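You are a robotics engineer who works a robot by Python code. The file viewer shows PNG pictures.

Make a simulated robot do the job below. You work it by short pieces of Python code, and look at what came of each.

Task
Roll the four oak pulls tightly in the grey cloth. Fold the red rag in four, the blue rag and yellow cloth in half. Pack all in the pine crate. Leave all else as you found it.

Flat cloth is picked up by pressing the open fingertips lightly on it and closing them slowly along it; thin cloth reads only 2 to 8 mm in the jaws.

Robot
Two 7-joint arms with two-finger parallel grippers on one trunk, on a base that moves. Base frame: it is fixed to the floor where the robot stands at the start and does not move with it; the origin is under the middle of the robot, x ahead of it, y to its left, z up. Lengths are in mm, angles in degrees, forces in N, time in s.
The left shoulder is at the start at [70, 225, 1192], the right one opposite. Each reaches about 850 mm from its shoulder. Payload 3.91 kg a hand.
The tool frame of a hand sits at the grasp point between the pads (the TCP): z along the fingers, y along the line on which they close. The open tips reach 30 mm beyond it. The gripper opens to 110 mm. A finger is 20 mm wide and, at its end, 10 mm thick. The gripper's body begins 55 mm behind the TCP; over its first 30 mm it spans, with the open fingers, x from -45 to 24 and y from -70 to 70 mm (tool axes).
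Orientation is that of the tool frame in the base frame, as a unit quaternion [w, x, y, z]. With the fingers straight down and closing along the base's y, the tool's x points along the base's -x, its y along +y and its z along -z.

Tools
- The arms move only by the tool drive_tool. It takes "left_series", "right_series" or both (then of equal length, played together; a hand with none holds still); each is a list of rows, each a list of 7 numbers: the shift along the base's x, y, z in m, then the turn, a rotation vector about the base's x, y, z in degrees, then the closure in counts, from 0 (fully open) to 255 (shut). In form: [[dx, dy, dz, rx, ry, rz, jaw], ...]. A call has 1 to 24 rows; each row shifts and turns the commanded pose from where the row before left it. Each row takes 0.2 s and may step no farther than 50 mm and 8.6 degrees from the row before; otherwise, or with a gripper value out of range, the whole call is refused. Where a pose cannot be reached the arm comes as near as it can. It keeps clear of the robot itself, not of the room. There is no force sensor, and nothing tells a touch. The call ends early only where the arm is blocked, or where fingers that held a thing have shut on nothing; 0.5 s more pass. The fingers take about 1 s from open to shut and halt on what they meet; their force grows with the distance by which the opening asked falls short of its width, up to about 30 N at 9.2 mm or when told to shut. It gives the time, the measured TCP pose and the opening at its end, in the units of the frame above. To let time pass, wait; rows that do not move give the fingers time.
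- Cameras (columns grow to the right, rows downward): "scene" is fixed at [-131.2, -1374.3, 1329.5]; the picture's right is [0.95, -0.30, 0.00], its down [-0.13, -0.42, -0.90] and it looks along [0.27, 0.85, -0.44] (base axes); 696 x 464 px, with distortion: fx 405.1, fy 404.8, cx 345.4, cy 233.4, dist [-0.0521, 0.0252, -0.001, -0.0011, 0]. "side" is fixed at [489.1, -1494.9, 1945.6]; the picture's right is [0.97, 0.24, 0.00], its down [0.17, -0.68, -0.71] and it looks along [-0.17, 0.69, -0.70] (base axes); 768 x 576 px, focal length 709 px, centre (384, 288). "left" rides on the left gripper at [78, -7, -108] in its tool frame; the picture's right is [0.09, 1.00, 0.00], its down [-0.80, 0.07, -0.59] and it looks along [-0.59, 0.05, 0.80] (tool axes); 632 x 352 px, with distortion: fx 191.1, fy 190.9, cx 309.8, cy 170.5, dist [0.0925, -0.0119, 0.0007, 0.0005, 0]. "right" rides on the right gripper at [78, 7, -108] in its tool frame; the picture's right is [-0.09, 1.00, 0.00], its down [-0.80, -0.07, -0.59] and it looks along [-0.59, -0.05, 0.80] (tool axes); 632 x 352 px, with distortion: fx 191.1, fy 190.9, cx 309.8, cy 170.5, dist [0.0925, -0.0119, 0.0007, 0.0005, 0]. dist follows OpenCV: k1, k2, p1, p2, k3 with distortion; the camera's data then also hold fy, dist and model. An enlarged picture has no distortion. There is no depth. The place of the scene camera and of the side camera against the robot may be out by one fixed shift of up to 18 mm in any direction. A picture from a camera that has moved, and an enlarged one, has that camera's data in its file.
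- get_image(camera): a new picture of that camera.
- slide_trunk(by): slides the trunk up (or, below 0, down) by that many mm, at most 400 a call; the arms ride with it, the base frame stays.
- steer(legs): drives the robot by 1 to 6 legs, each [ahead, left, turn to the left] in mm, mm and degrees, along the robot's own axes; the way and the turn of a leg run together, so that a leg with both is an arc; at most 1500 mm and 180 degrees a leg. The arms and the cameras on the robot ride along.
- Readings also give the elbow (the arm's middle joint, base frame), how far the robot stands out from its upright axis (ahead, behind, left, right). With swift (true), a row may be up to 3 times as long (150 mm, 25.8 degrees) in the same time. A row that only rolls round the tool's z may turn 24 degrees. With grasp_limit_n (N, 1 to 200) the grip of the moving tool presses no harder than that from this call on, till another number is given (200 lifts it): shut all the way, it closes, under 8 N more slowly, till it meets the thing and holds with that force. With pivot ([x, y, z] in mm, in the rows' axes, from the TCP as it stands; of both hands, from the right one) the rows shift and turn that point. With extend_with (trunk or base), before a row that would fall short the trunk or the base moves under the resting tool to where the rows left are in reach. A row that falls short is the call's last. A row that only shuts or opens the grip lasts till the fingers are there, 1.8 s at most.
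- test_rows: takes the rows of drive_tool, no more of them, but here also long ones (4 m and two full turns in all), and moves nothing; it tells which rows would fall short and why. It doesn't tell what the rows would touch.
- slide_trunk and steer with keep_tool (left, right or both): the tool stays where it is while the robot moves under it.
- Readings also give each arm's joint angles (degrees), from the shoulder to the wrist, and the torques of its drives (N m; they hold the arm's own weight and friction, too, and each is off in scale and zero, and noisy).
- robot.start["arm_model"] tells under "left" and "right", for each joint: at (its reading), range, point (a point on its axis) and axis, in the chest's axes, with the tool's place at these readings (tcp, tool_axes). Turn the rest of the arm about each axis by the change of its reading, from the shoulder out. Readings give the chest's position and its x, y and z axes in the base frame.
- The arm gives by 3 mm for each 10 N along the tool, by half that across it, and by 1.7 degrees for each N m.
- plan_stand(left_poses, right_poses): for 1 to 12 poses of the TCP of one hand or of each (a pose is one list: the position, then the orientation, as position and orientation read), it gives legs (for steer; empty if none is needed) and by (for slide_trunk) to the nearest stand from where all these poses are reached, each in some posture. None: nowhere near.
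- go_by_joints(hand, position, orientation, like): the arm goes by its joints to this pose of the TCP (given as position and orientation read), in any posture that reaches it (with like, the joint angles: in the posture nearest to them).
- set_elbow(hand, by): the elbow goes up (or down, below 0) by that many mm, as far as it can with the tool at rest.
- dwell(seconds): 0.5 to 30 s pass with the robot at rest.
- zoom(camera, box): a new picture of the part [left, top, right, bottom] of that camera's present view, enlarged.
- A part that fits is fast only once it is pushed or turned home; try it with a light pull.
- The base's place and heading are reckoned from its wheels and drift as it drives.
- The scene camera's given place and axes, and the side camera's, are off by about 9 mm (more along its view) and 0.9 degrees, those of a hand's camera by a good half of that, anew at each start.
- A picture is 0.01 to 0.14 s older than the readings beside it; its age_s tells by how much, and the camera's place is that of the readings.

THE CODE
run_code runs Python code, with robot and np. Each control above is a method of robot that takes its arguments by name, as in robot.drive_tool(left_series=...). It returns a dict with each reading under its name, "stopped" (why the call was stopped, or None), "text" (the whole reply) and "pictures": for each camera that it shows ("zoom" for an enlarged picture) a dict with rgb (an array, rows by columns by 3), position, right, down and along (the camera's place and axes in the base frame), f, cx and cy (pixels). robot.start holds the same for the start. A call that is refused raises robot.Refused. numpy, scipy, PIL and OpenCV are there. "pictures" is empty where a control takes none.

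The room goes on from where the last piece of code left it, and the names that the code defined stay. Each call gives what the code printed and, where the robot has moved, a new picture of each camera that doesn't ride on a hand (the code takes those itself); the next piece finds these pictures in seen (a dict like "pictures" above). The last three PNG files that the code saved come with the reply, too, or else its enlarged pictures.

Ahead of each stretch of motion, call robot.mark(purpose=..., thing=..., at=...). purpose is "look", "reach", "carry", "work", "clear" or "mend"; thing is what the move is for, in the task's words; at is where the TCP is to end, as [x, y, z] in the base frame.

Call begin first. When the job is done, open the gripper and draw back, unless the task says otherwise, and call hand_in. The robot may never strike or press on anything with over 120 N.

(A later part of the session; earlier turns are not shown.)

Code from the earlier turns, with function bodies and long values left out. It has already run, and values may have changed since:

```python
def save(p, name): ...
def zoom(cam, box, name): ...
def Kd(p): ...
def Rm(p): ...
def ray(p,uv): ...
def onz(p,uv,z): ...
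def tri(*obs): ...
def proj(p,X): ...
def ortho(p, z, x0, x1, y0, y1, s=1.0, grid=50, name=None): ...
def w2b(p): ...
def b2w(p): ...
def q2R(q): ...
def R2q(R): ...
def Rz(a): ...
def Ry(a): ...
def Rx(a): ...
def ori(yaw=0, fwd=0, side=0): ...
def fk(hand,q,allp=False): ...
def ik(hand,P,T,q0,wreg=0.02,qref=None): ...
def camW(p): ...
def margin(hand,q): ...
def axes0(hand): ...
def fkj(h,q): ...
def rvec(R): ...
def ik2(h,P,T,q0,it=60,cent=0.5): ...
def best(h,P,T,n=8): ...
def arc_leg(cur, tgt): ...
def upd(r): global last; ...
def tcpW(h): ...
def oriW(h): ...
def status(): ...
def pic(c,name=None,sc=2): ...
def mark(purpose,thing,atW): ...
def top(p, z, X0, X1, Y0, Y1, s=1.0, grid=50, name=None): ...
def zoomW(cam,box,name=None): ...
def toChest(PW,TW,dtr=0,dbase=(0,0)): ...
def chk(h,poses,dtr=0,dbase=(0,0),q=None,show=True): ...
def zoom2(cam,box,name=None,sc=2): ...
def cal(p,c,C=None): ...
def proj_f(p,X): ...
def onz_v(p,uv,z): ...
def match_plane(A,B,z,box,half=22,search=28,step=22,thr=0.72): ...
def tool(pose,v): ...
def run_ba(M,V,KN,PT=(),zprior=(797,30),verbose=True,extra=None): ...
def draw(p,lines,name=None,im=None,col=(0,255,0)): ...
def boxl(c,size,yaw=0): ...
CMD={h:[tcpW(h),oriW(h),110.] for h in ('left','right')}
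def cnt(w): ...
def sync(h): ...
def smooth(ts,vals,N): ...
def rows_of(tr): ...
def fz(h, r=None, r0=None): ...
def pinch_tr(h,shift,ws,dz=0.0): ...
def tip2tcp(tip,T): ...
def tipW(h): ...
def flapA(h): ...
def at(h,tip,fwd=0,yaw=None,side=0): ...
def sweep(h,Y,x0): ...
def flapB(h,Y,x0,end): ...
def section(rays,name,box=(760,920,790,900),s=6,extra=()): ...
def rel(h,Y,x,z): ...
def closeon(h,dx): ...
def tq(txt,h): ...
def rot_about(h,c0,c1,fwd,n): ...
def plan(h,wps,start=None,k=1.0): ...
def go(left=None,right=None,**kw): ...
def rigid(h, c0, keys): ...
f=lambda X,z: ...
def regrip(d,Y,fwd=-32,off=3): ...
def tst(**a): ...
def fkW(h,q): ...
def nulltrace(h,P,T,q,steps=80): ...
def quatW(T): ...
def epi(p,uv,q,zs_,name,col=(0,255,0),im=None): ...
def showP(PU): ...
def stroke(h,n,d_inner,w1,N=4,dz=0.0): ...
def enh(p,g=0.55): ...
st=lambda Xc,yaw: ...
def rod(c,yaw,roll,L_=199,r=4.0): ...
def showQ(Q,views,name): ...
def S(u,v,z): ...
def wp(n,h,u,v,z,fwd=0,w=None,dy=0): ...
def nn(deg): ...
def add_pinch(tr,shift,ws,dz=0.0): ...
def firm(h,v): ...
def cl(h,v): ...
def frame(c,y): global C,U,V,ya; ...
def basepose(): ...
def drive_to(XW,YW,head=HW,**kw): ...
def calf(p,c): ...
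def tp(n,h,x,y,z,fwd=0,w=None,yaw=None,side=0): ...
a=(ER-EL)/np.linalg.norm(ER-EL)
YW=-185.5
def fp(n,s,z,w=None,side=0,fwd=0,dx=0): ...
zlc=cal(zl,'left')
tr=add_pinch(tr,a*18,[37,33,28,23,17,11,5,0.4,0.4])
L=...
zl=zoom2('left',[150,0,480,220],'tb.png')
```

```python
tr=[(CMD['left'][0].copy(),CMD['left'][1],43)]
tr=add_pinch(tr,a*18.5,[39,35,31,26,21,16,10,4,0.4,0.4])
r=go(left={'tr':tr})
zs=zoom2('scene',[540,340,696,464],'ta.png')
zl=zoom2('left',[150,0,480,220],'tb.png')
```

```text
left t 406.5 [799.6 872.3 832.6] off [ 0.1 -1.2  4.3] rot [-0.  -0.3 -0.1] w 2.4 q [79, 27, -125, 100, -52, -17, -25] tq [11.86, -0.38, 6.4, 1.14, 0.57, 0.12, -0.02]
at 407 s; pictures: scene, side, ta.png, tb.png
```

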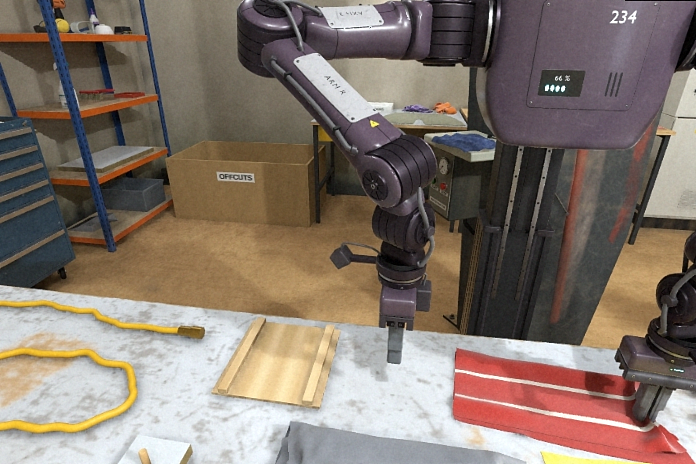

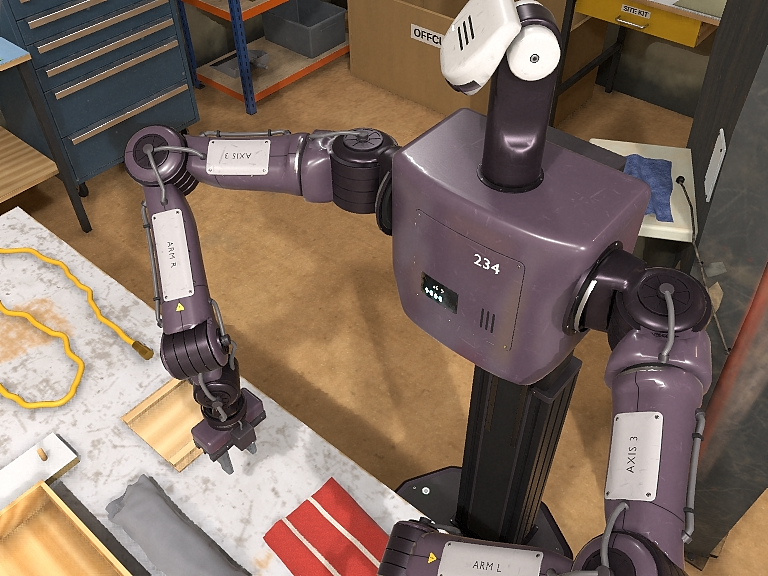

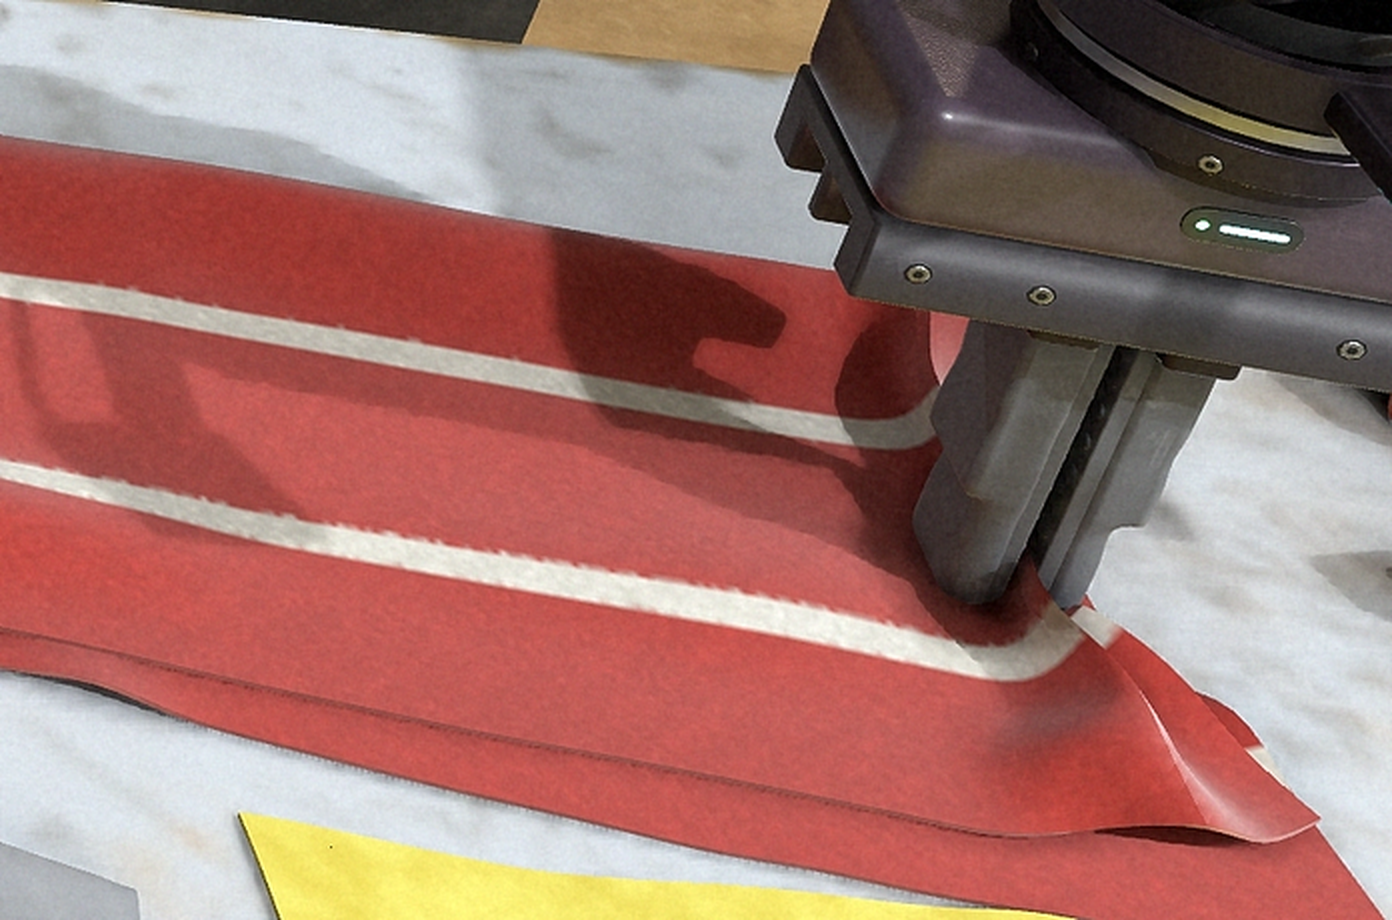

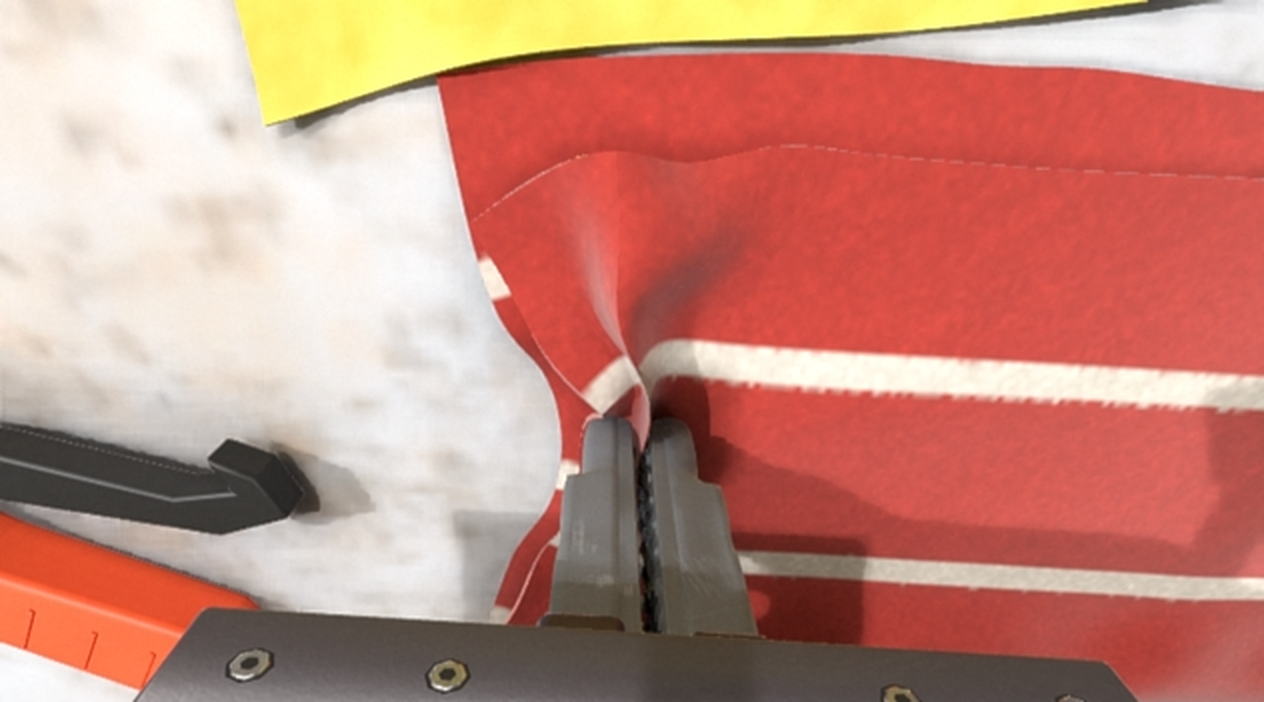

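```python
mark('work','red rag',(798,865,870))
r=go(left=[fp(1,45,808,0.4),fp(2,54,838,0.4)])
zs=zoom2('scene',[540,330,696,464],'ta.png')
zl=zoom2('left',[150,0,480,220],'tb.png')
z2=zoom2('side',[380,480,520,576],'tc.png')
```

```text
left t 407.6 [798.2 862.7 868.5] off [-0.3 -1.6  0.5] rot [ 0.1 -0.1 -0.1] w 2.4 q [82, 28, -122, 106, -57, -16, -21] tq [14.19, 0.24, 7.99, 2.06, 0.07, 0.01, -0.01]
at 408 s; pictures: scene, side, ta.png, tb.png, tc.png
```

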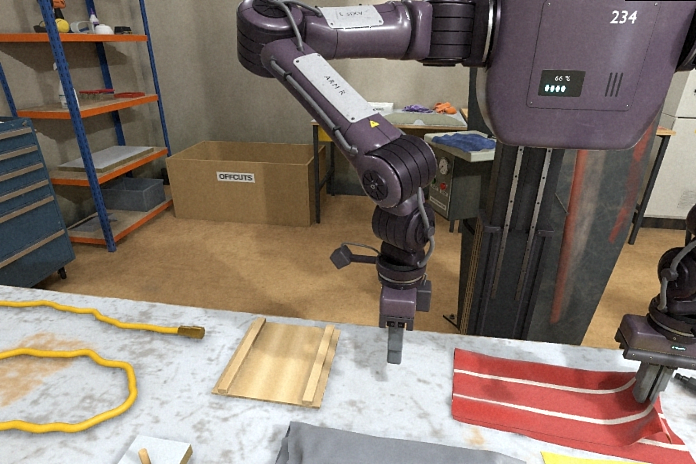

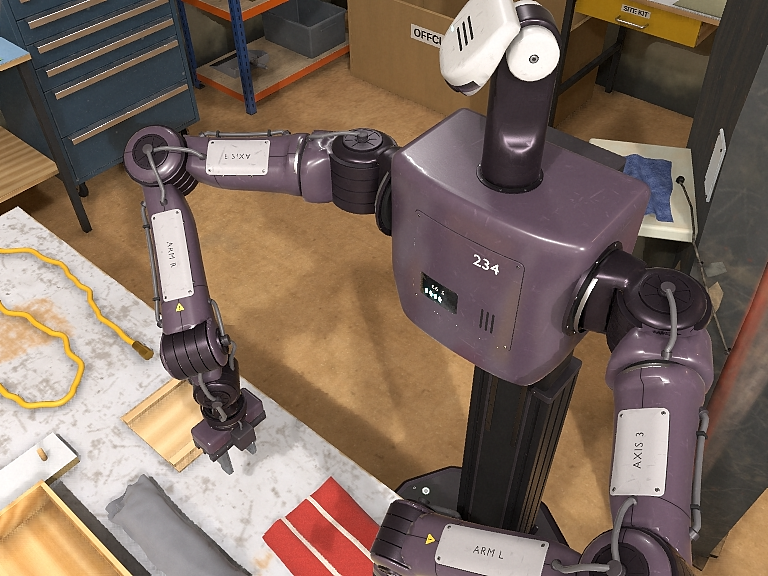

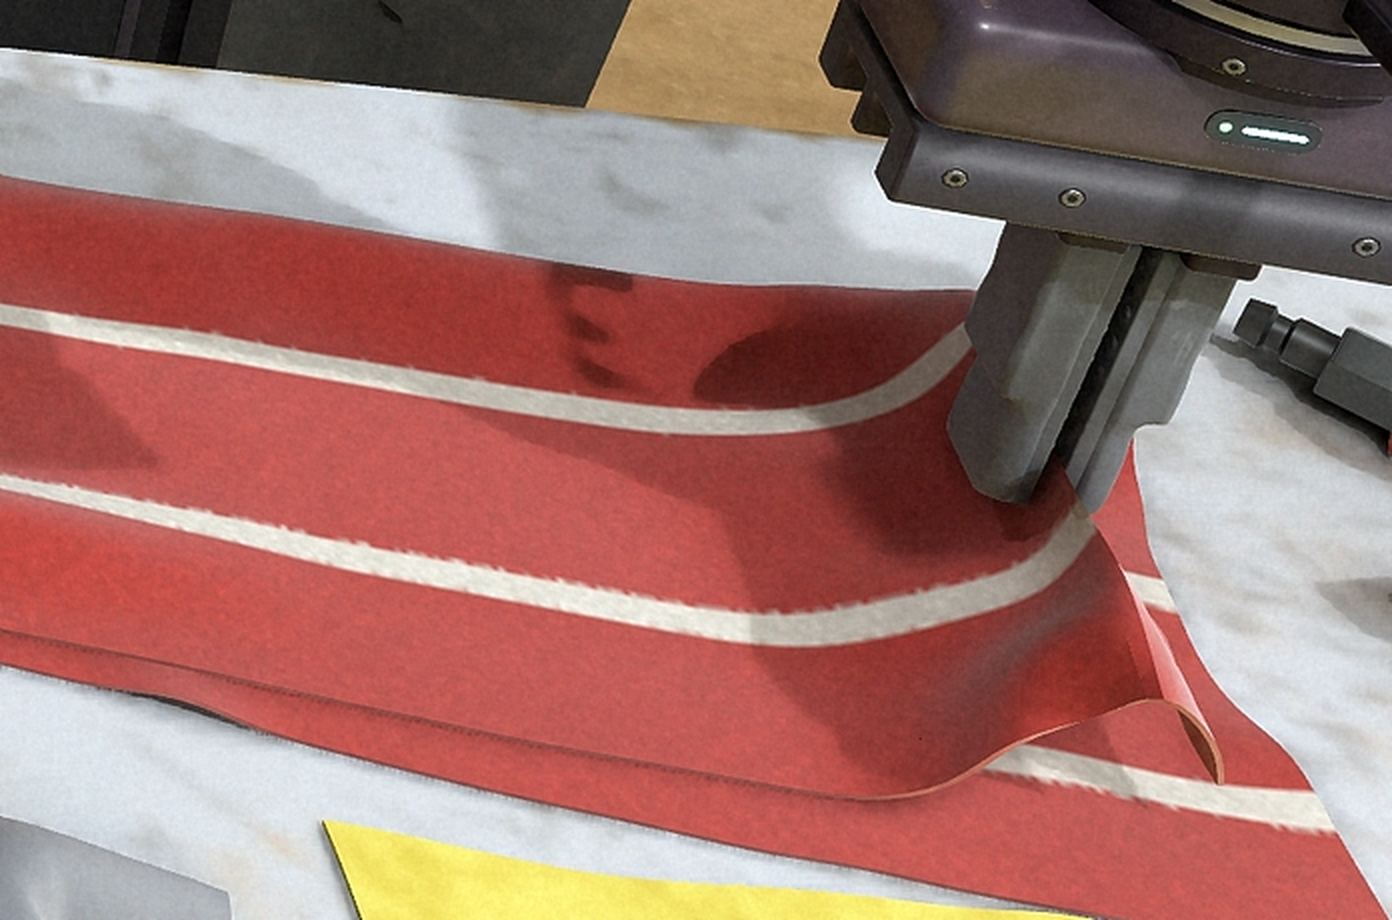

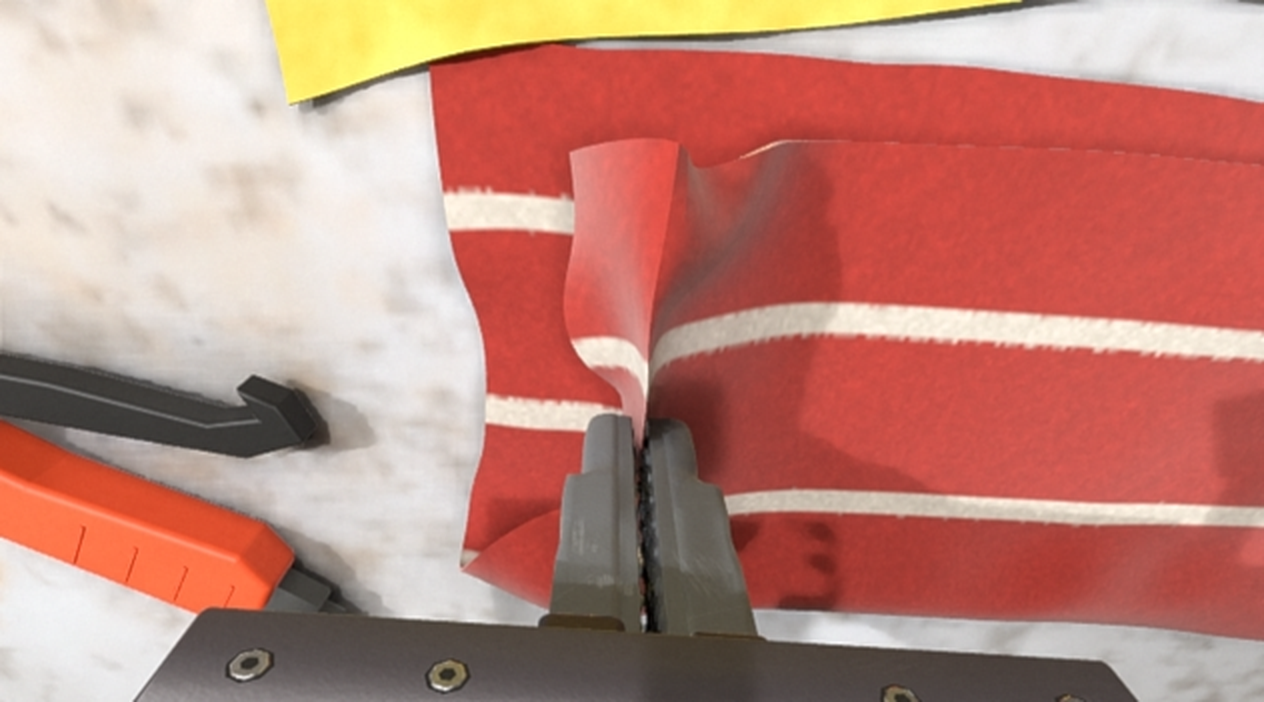

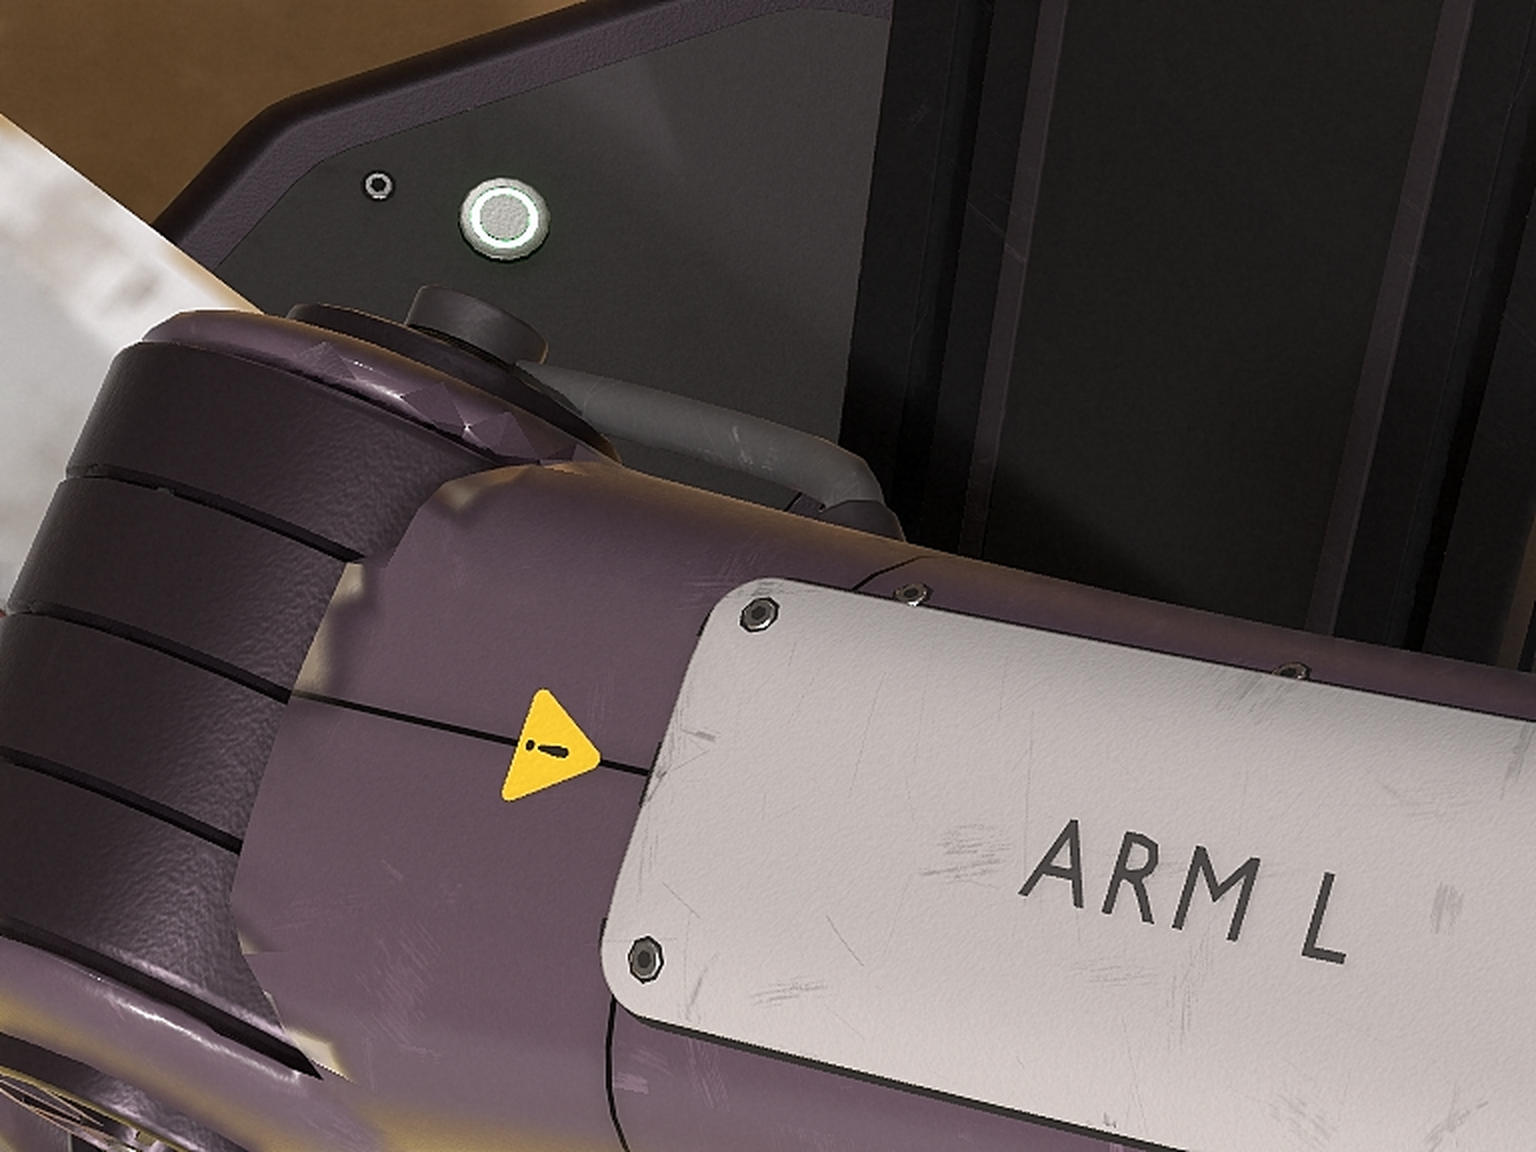

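```python
zlc=cal(zl,'left');zsc=calf(zs,'scene')
a_=top(zlc,802,710,900,790,960,s=5,grid=10,name='ta.png')
zs=zoom2('scene',[440,330,696,464],None);zsc=calf(zs,'scene')
b_=top(zsc,802,670,910,560,950,s=3.4,grid=20,name='tb.png')
zr=zoom2('right',[200,100,440,220],'tc.png')
```

```text
at 408 s; pictures: ta.png, tb.png, tc.png
```

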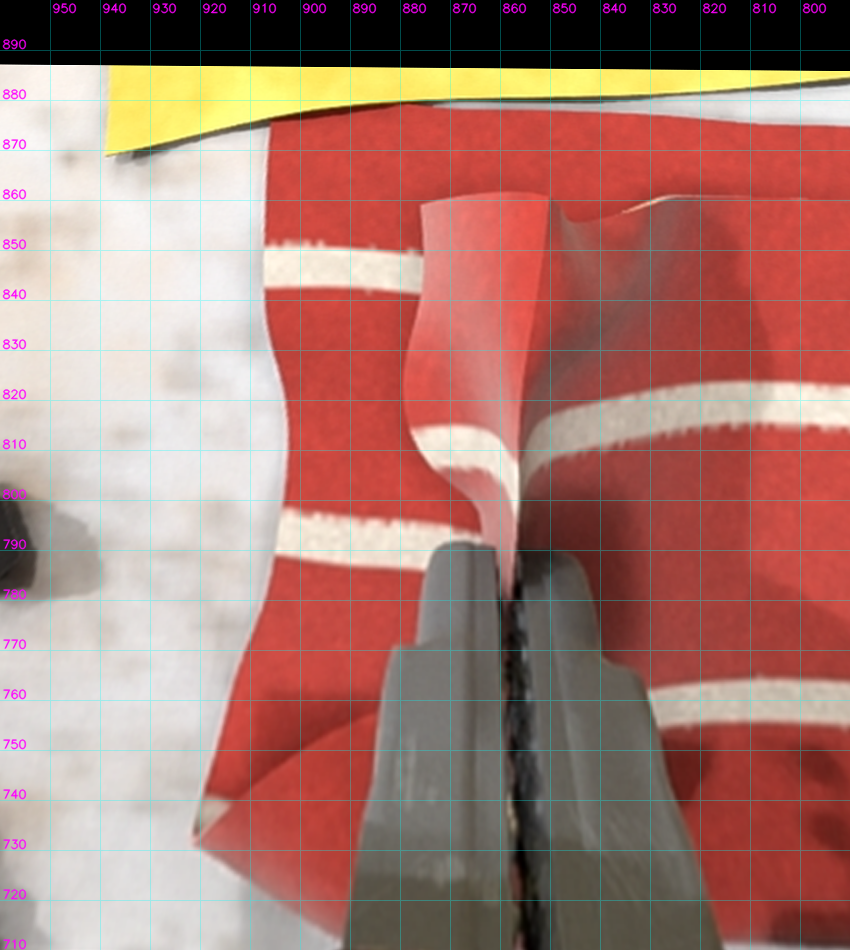

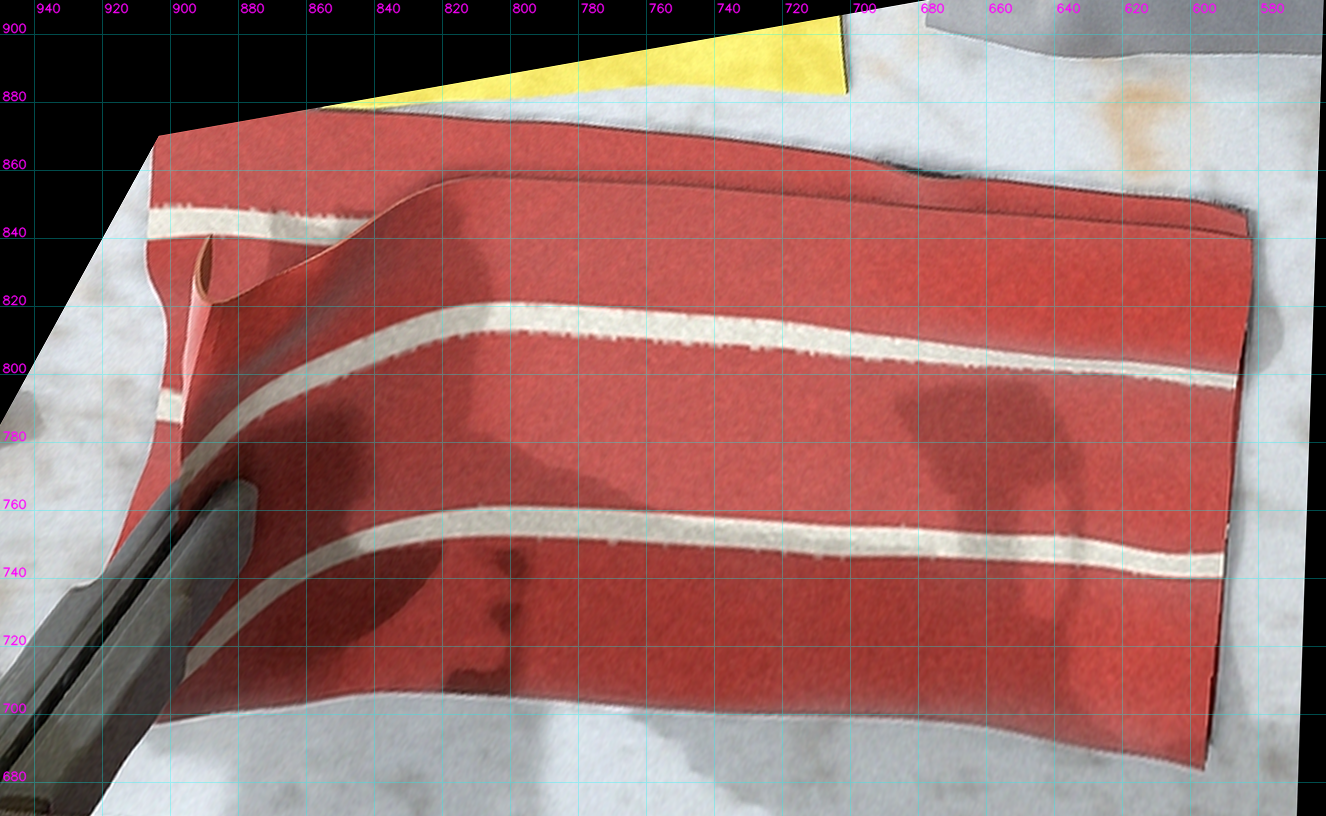

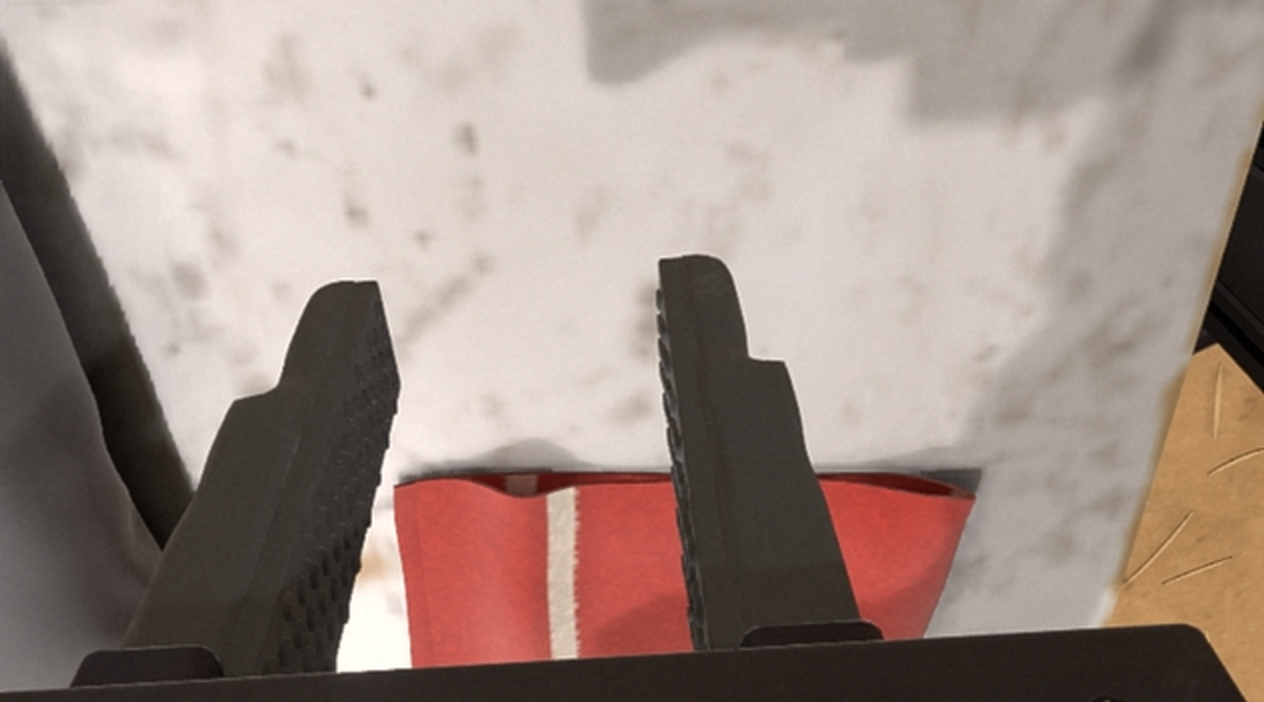

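```python
mark('mend','red rag',(813,880,850))
L=[fp(2,62,864,dx=3),fp(2,56,838,dx=13),fp(2,50,808,dx=15),fp(1,50,804.5,dx=15),fp(1,44.5,804.5,14,dx=15),fp(1,38.5,804.5,26,dx=15),fp(1,32.5,804.5,38,dx=15),fp(1,30,804.5,43,dx=15),fp(2,42,830,72,dx=8)]
r=go(left=L)
zl=zoom2('left',[150,0,480,220],'tc.png');zlc=cal(zl,'left')
a_=top(zlc,803,710,900,790,960,s=5,grid=10,name='ta.png')
zs=zoom2('scene',[440,330,696,464],None);zsc=calf(zs,'scene')
b_=top(zsc,803,670,910,560,950,s=3.4,grid=20,name='tb.png')
```

```text
left t 410.9 [806.9 874.7 860.4] off [-0.8 -1.5  0.4] rot [-0.1  0.1 -0.1] w 71.6 q [82, 30, -123, 104, -55, -15, -24] tq [14.9, -0.16, 8.28, 1.35, -0.02, 0.01, 0.01]
at 411 s; pictures: scene, side, tc.png, ta.png, tb.png
```

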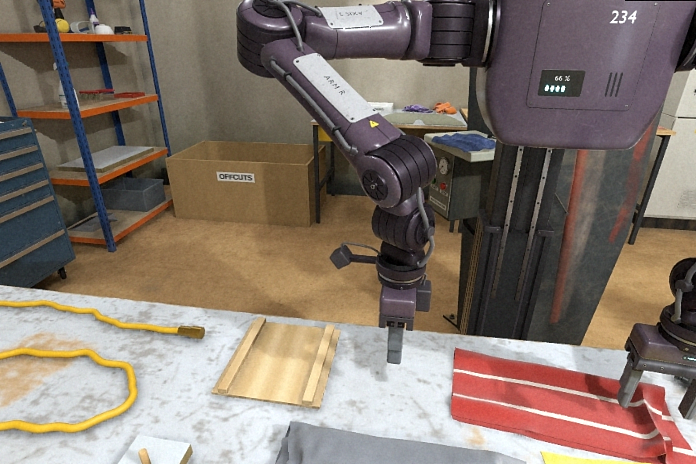

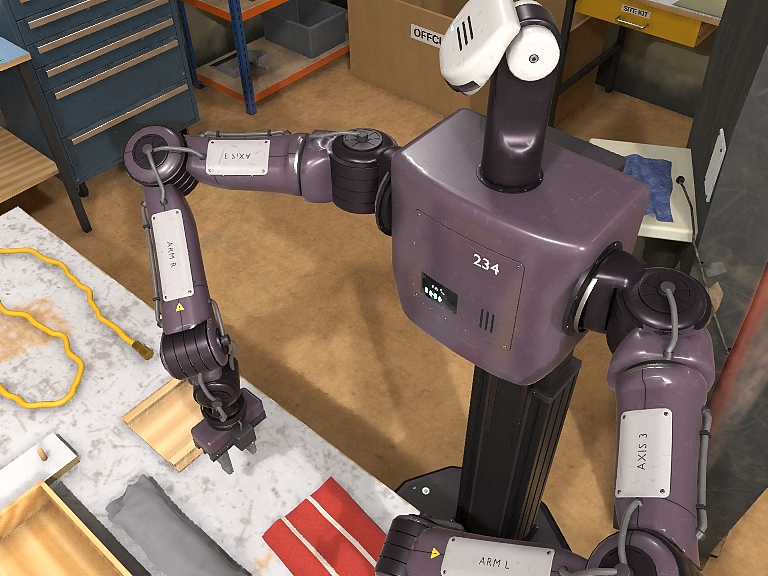

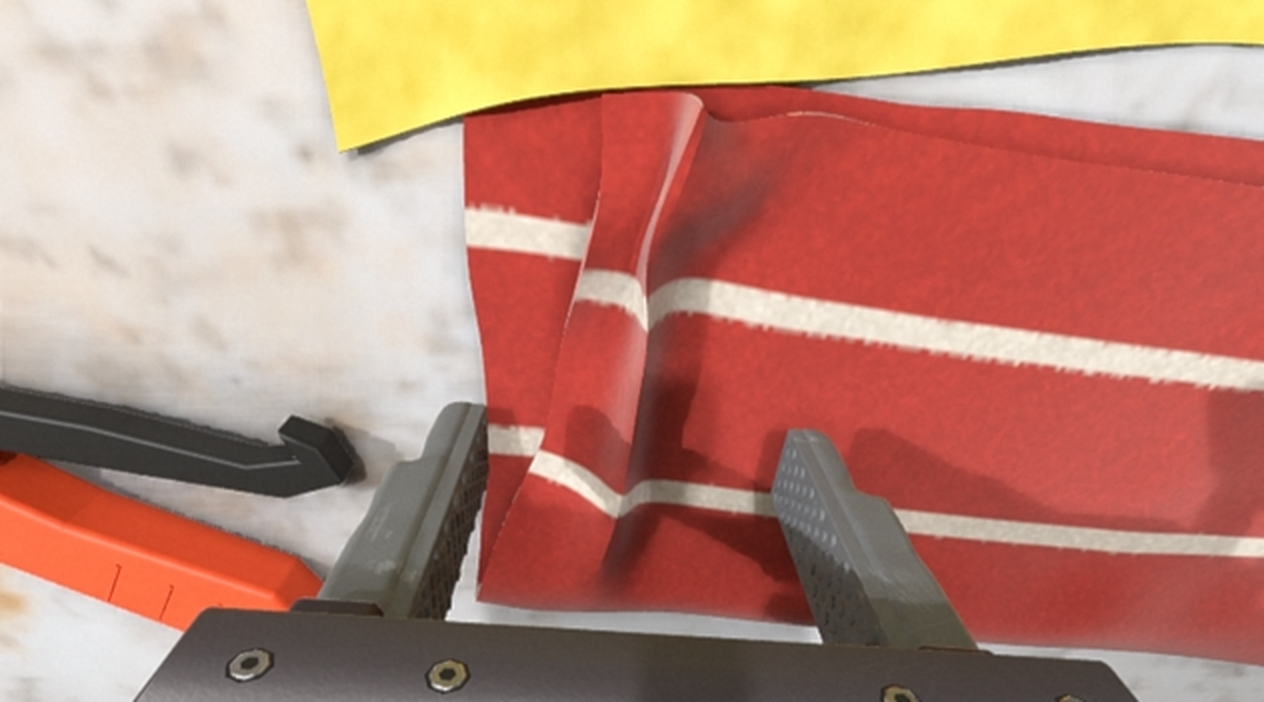

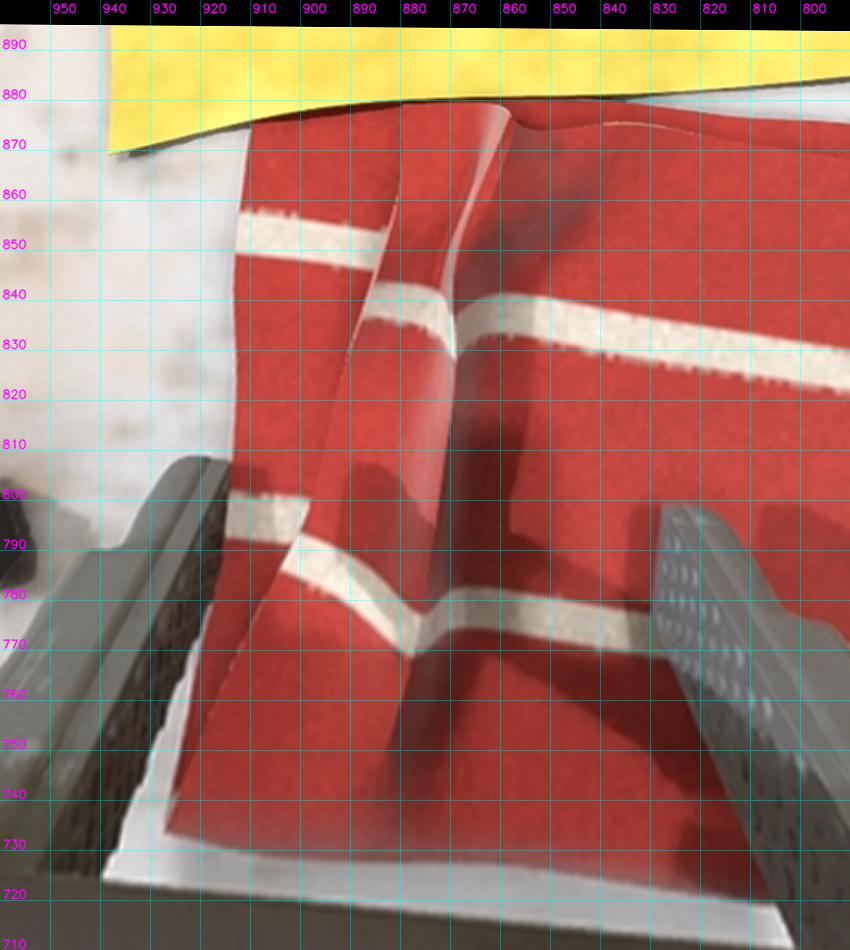

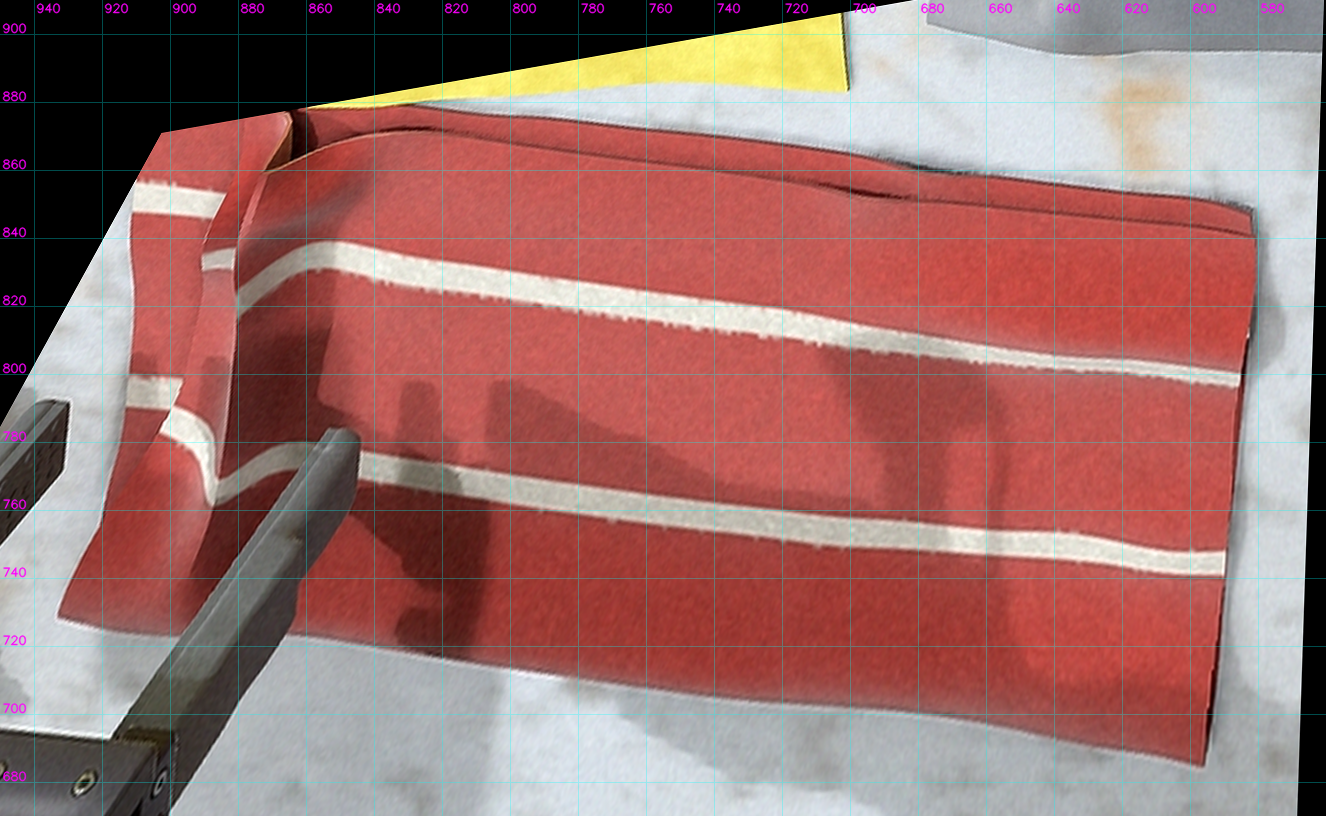

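```python
tr=plan('left',[fp(2,39,810,55,side=-1.1,dx=10),fp(2,39,799.8,55,side=-1.1,dx=10)])
for w,sd in [(51,-1.2),(46,-1.3),(41,-1.5),(35,-1.7),(29,-2.0),(23,-2.2),(17,-2.2),(11,-1.8),(5,-1.2),(0.4,-0.6),(0.4,-0.6)]:
    _,P,T,_=fp(1,39+(55-max(w,4))/2,799.8,w,side=sd,dx=10);tr.append((P,T,w))
mark('mend','red rag',tr[-1][0])
r=go(left={'tr':tr})
zs=zoom2('scene',[540,340,696,464],'ta.png')
zl=zoom2('left',[150,0,480,220],'tb.png')
```

```text
left t 414.0 [807.6 851.9 832.1] off [ 0.2 -2.3  2.3] rot [-0.  -0.1 -0. ] w 3.6 q [78, 25, -122, 98, -53, -16, -25] tq [13.2, 0.24, 7.0, 1.04, 0.24, -0.07, 0.12]
at 414 s; pictures: scene, side, ta.png, tb.png
```

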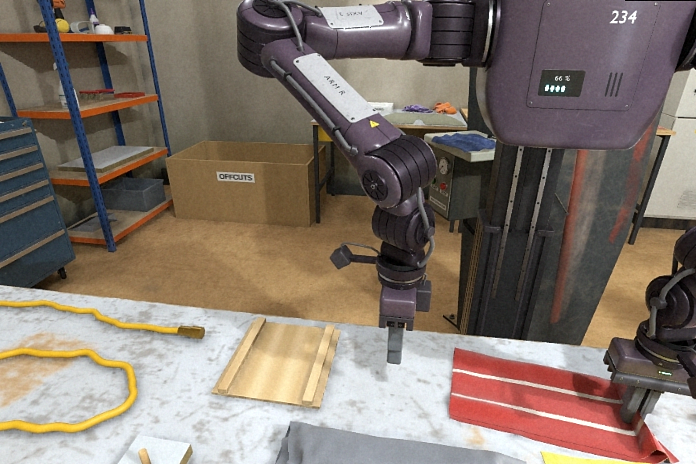

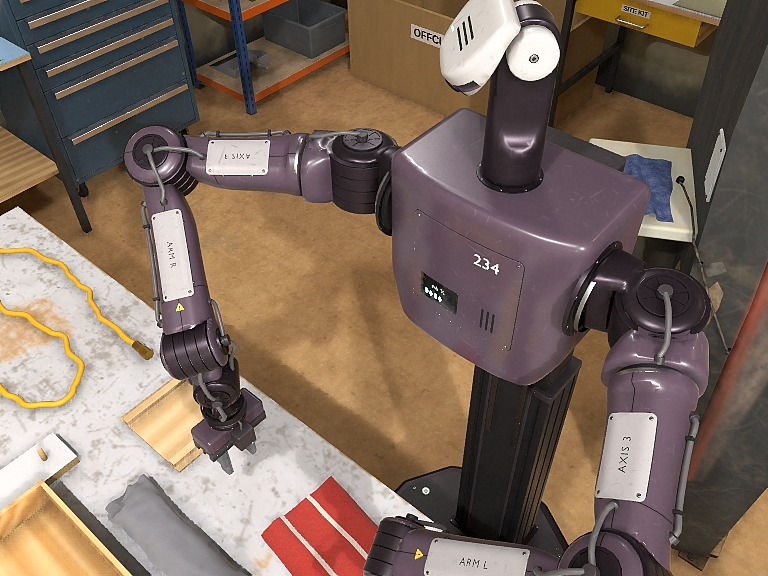

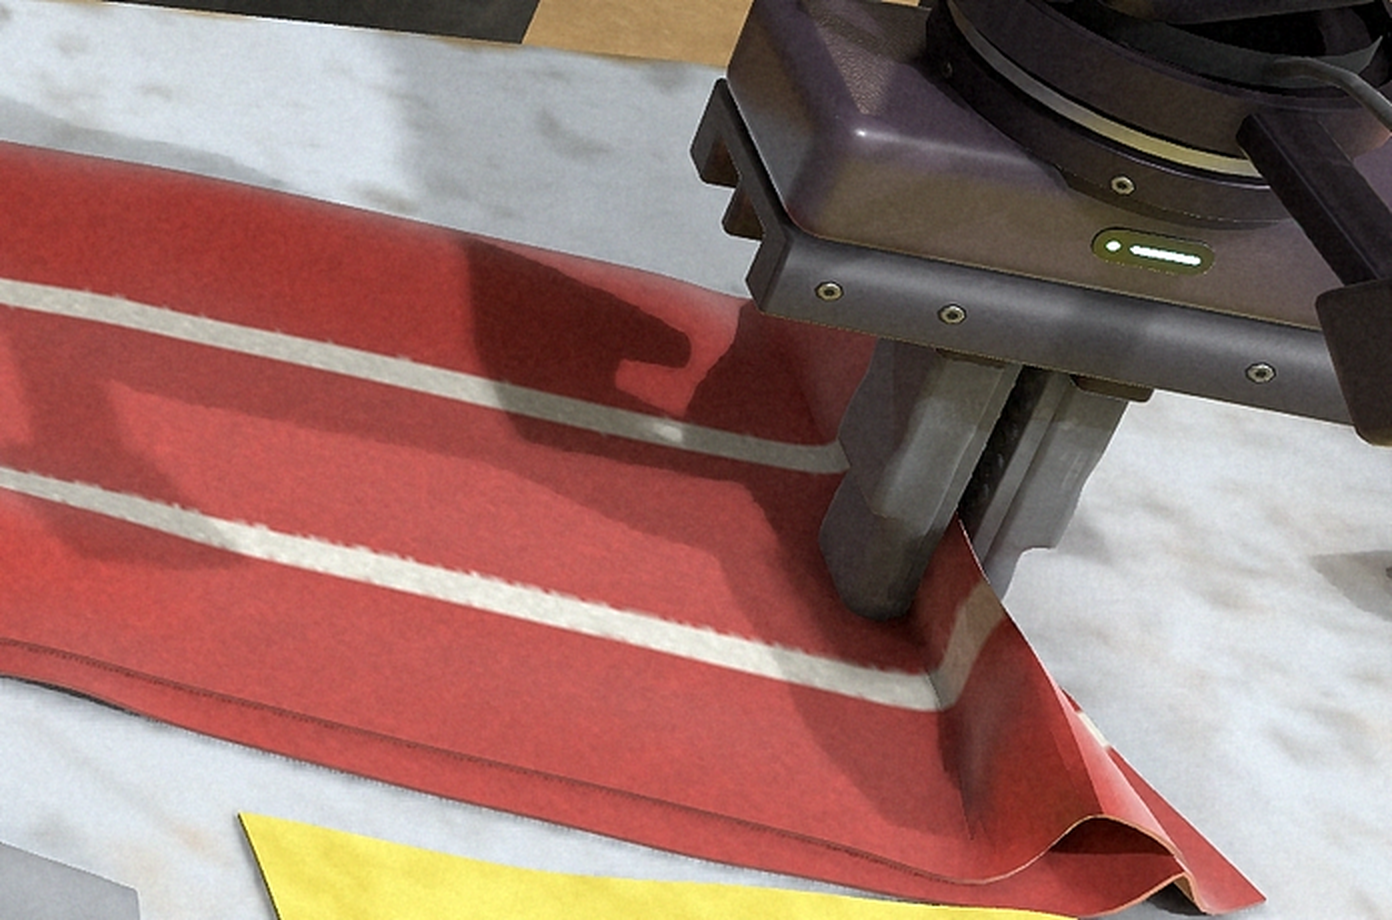

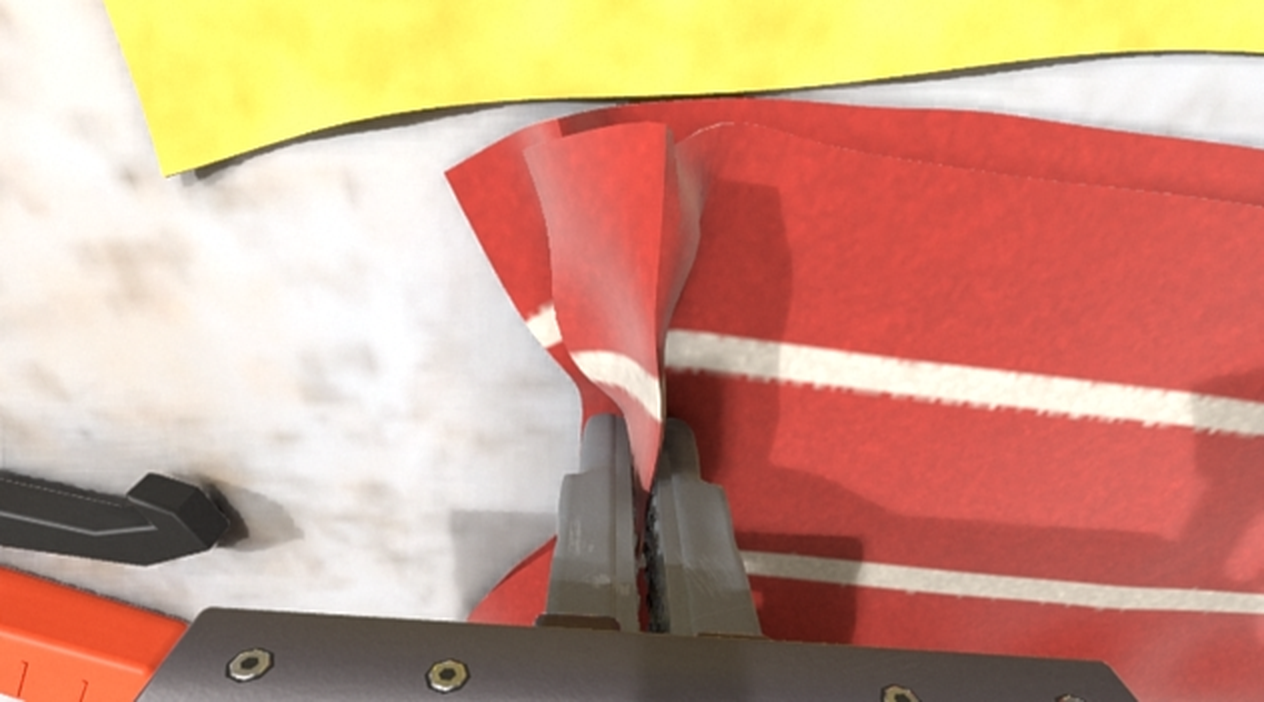

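```python
mark('work','red rag',(795,860,1125))
r=go(left=[tp(1,'left',807.5,853,810,0,0.4,YW),tp(3,'left',802,850,880,0,0.4,YW)])
zs=zoom2('scene',[520,300,696,464],'ta.png')
zl=zoom2('left',[150,0,480,220],'tb.png')
```

```text
left t 415.3 [801.9 848.5 910.6] off [-0.1 -1.5  0.6] rot [-0.2 -0.  -0. ] w 3.6 q [87, 28, -118, 110, -62, -13, -16] tq [14.77, -0.3, 8.23, 1.22, -0.01, -0.06, 0.04]
at 415 s; pictures: scene, side, ta.png, tb.png
```

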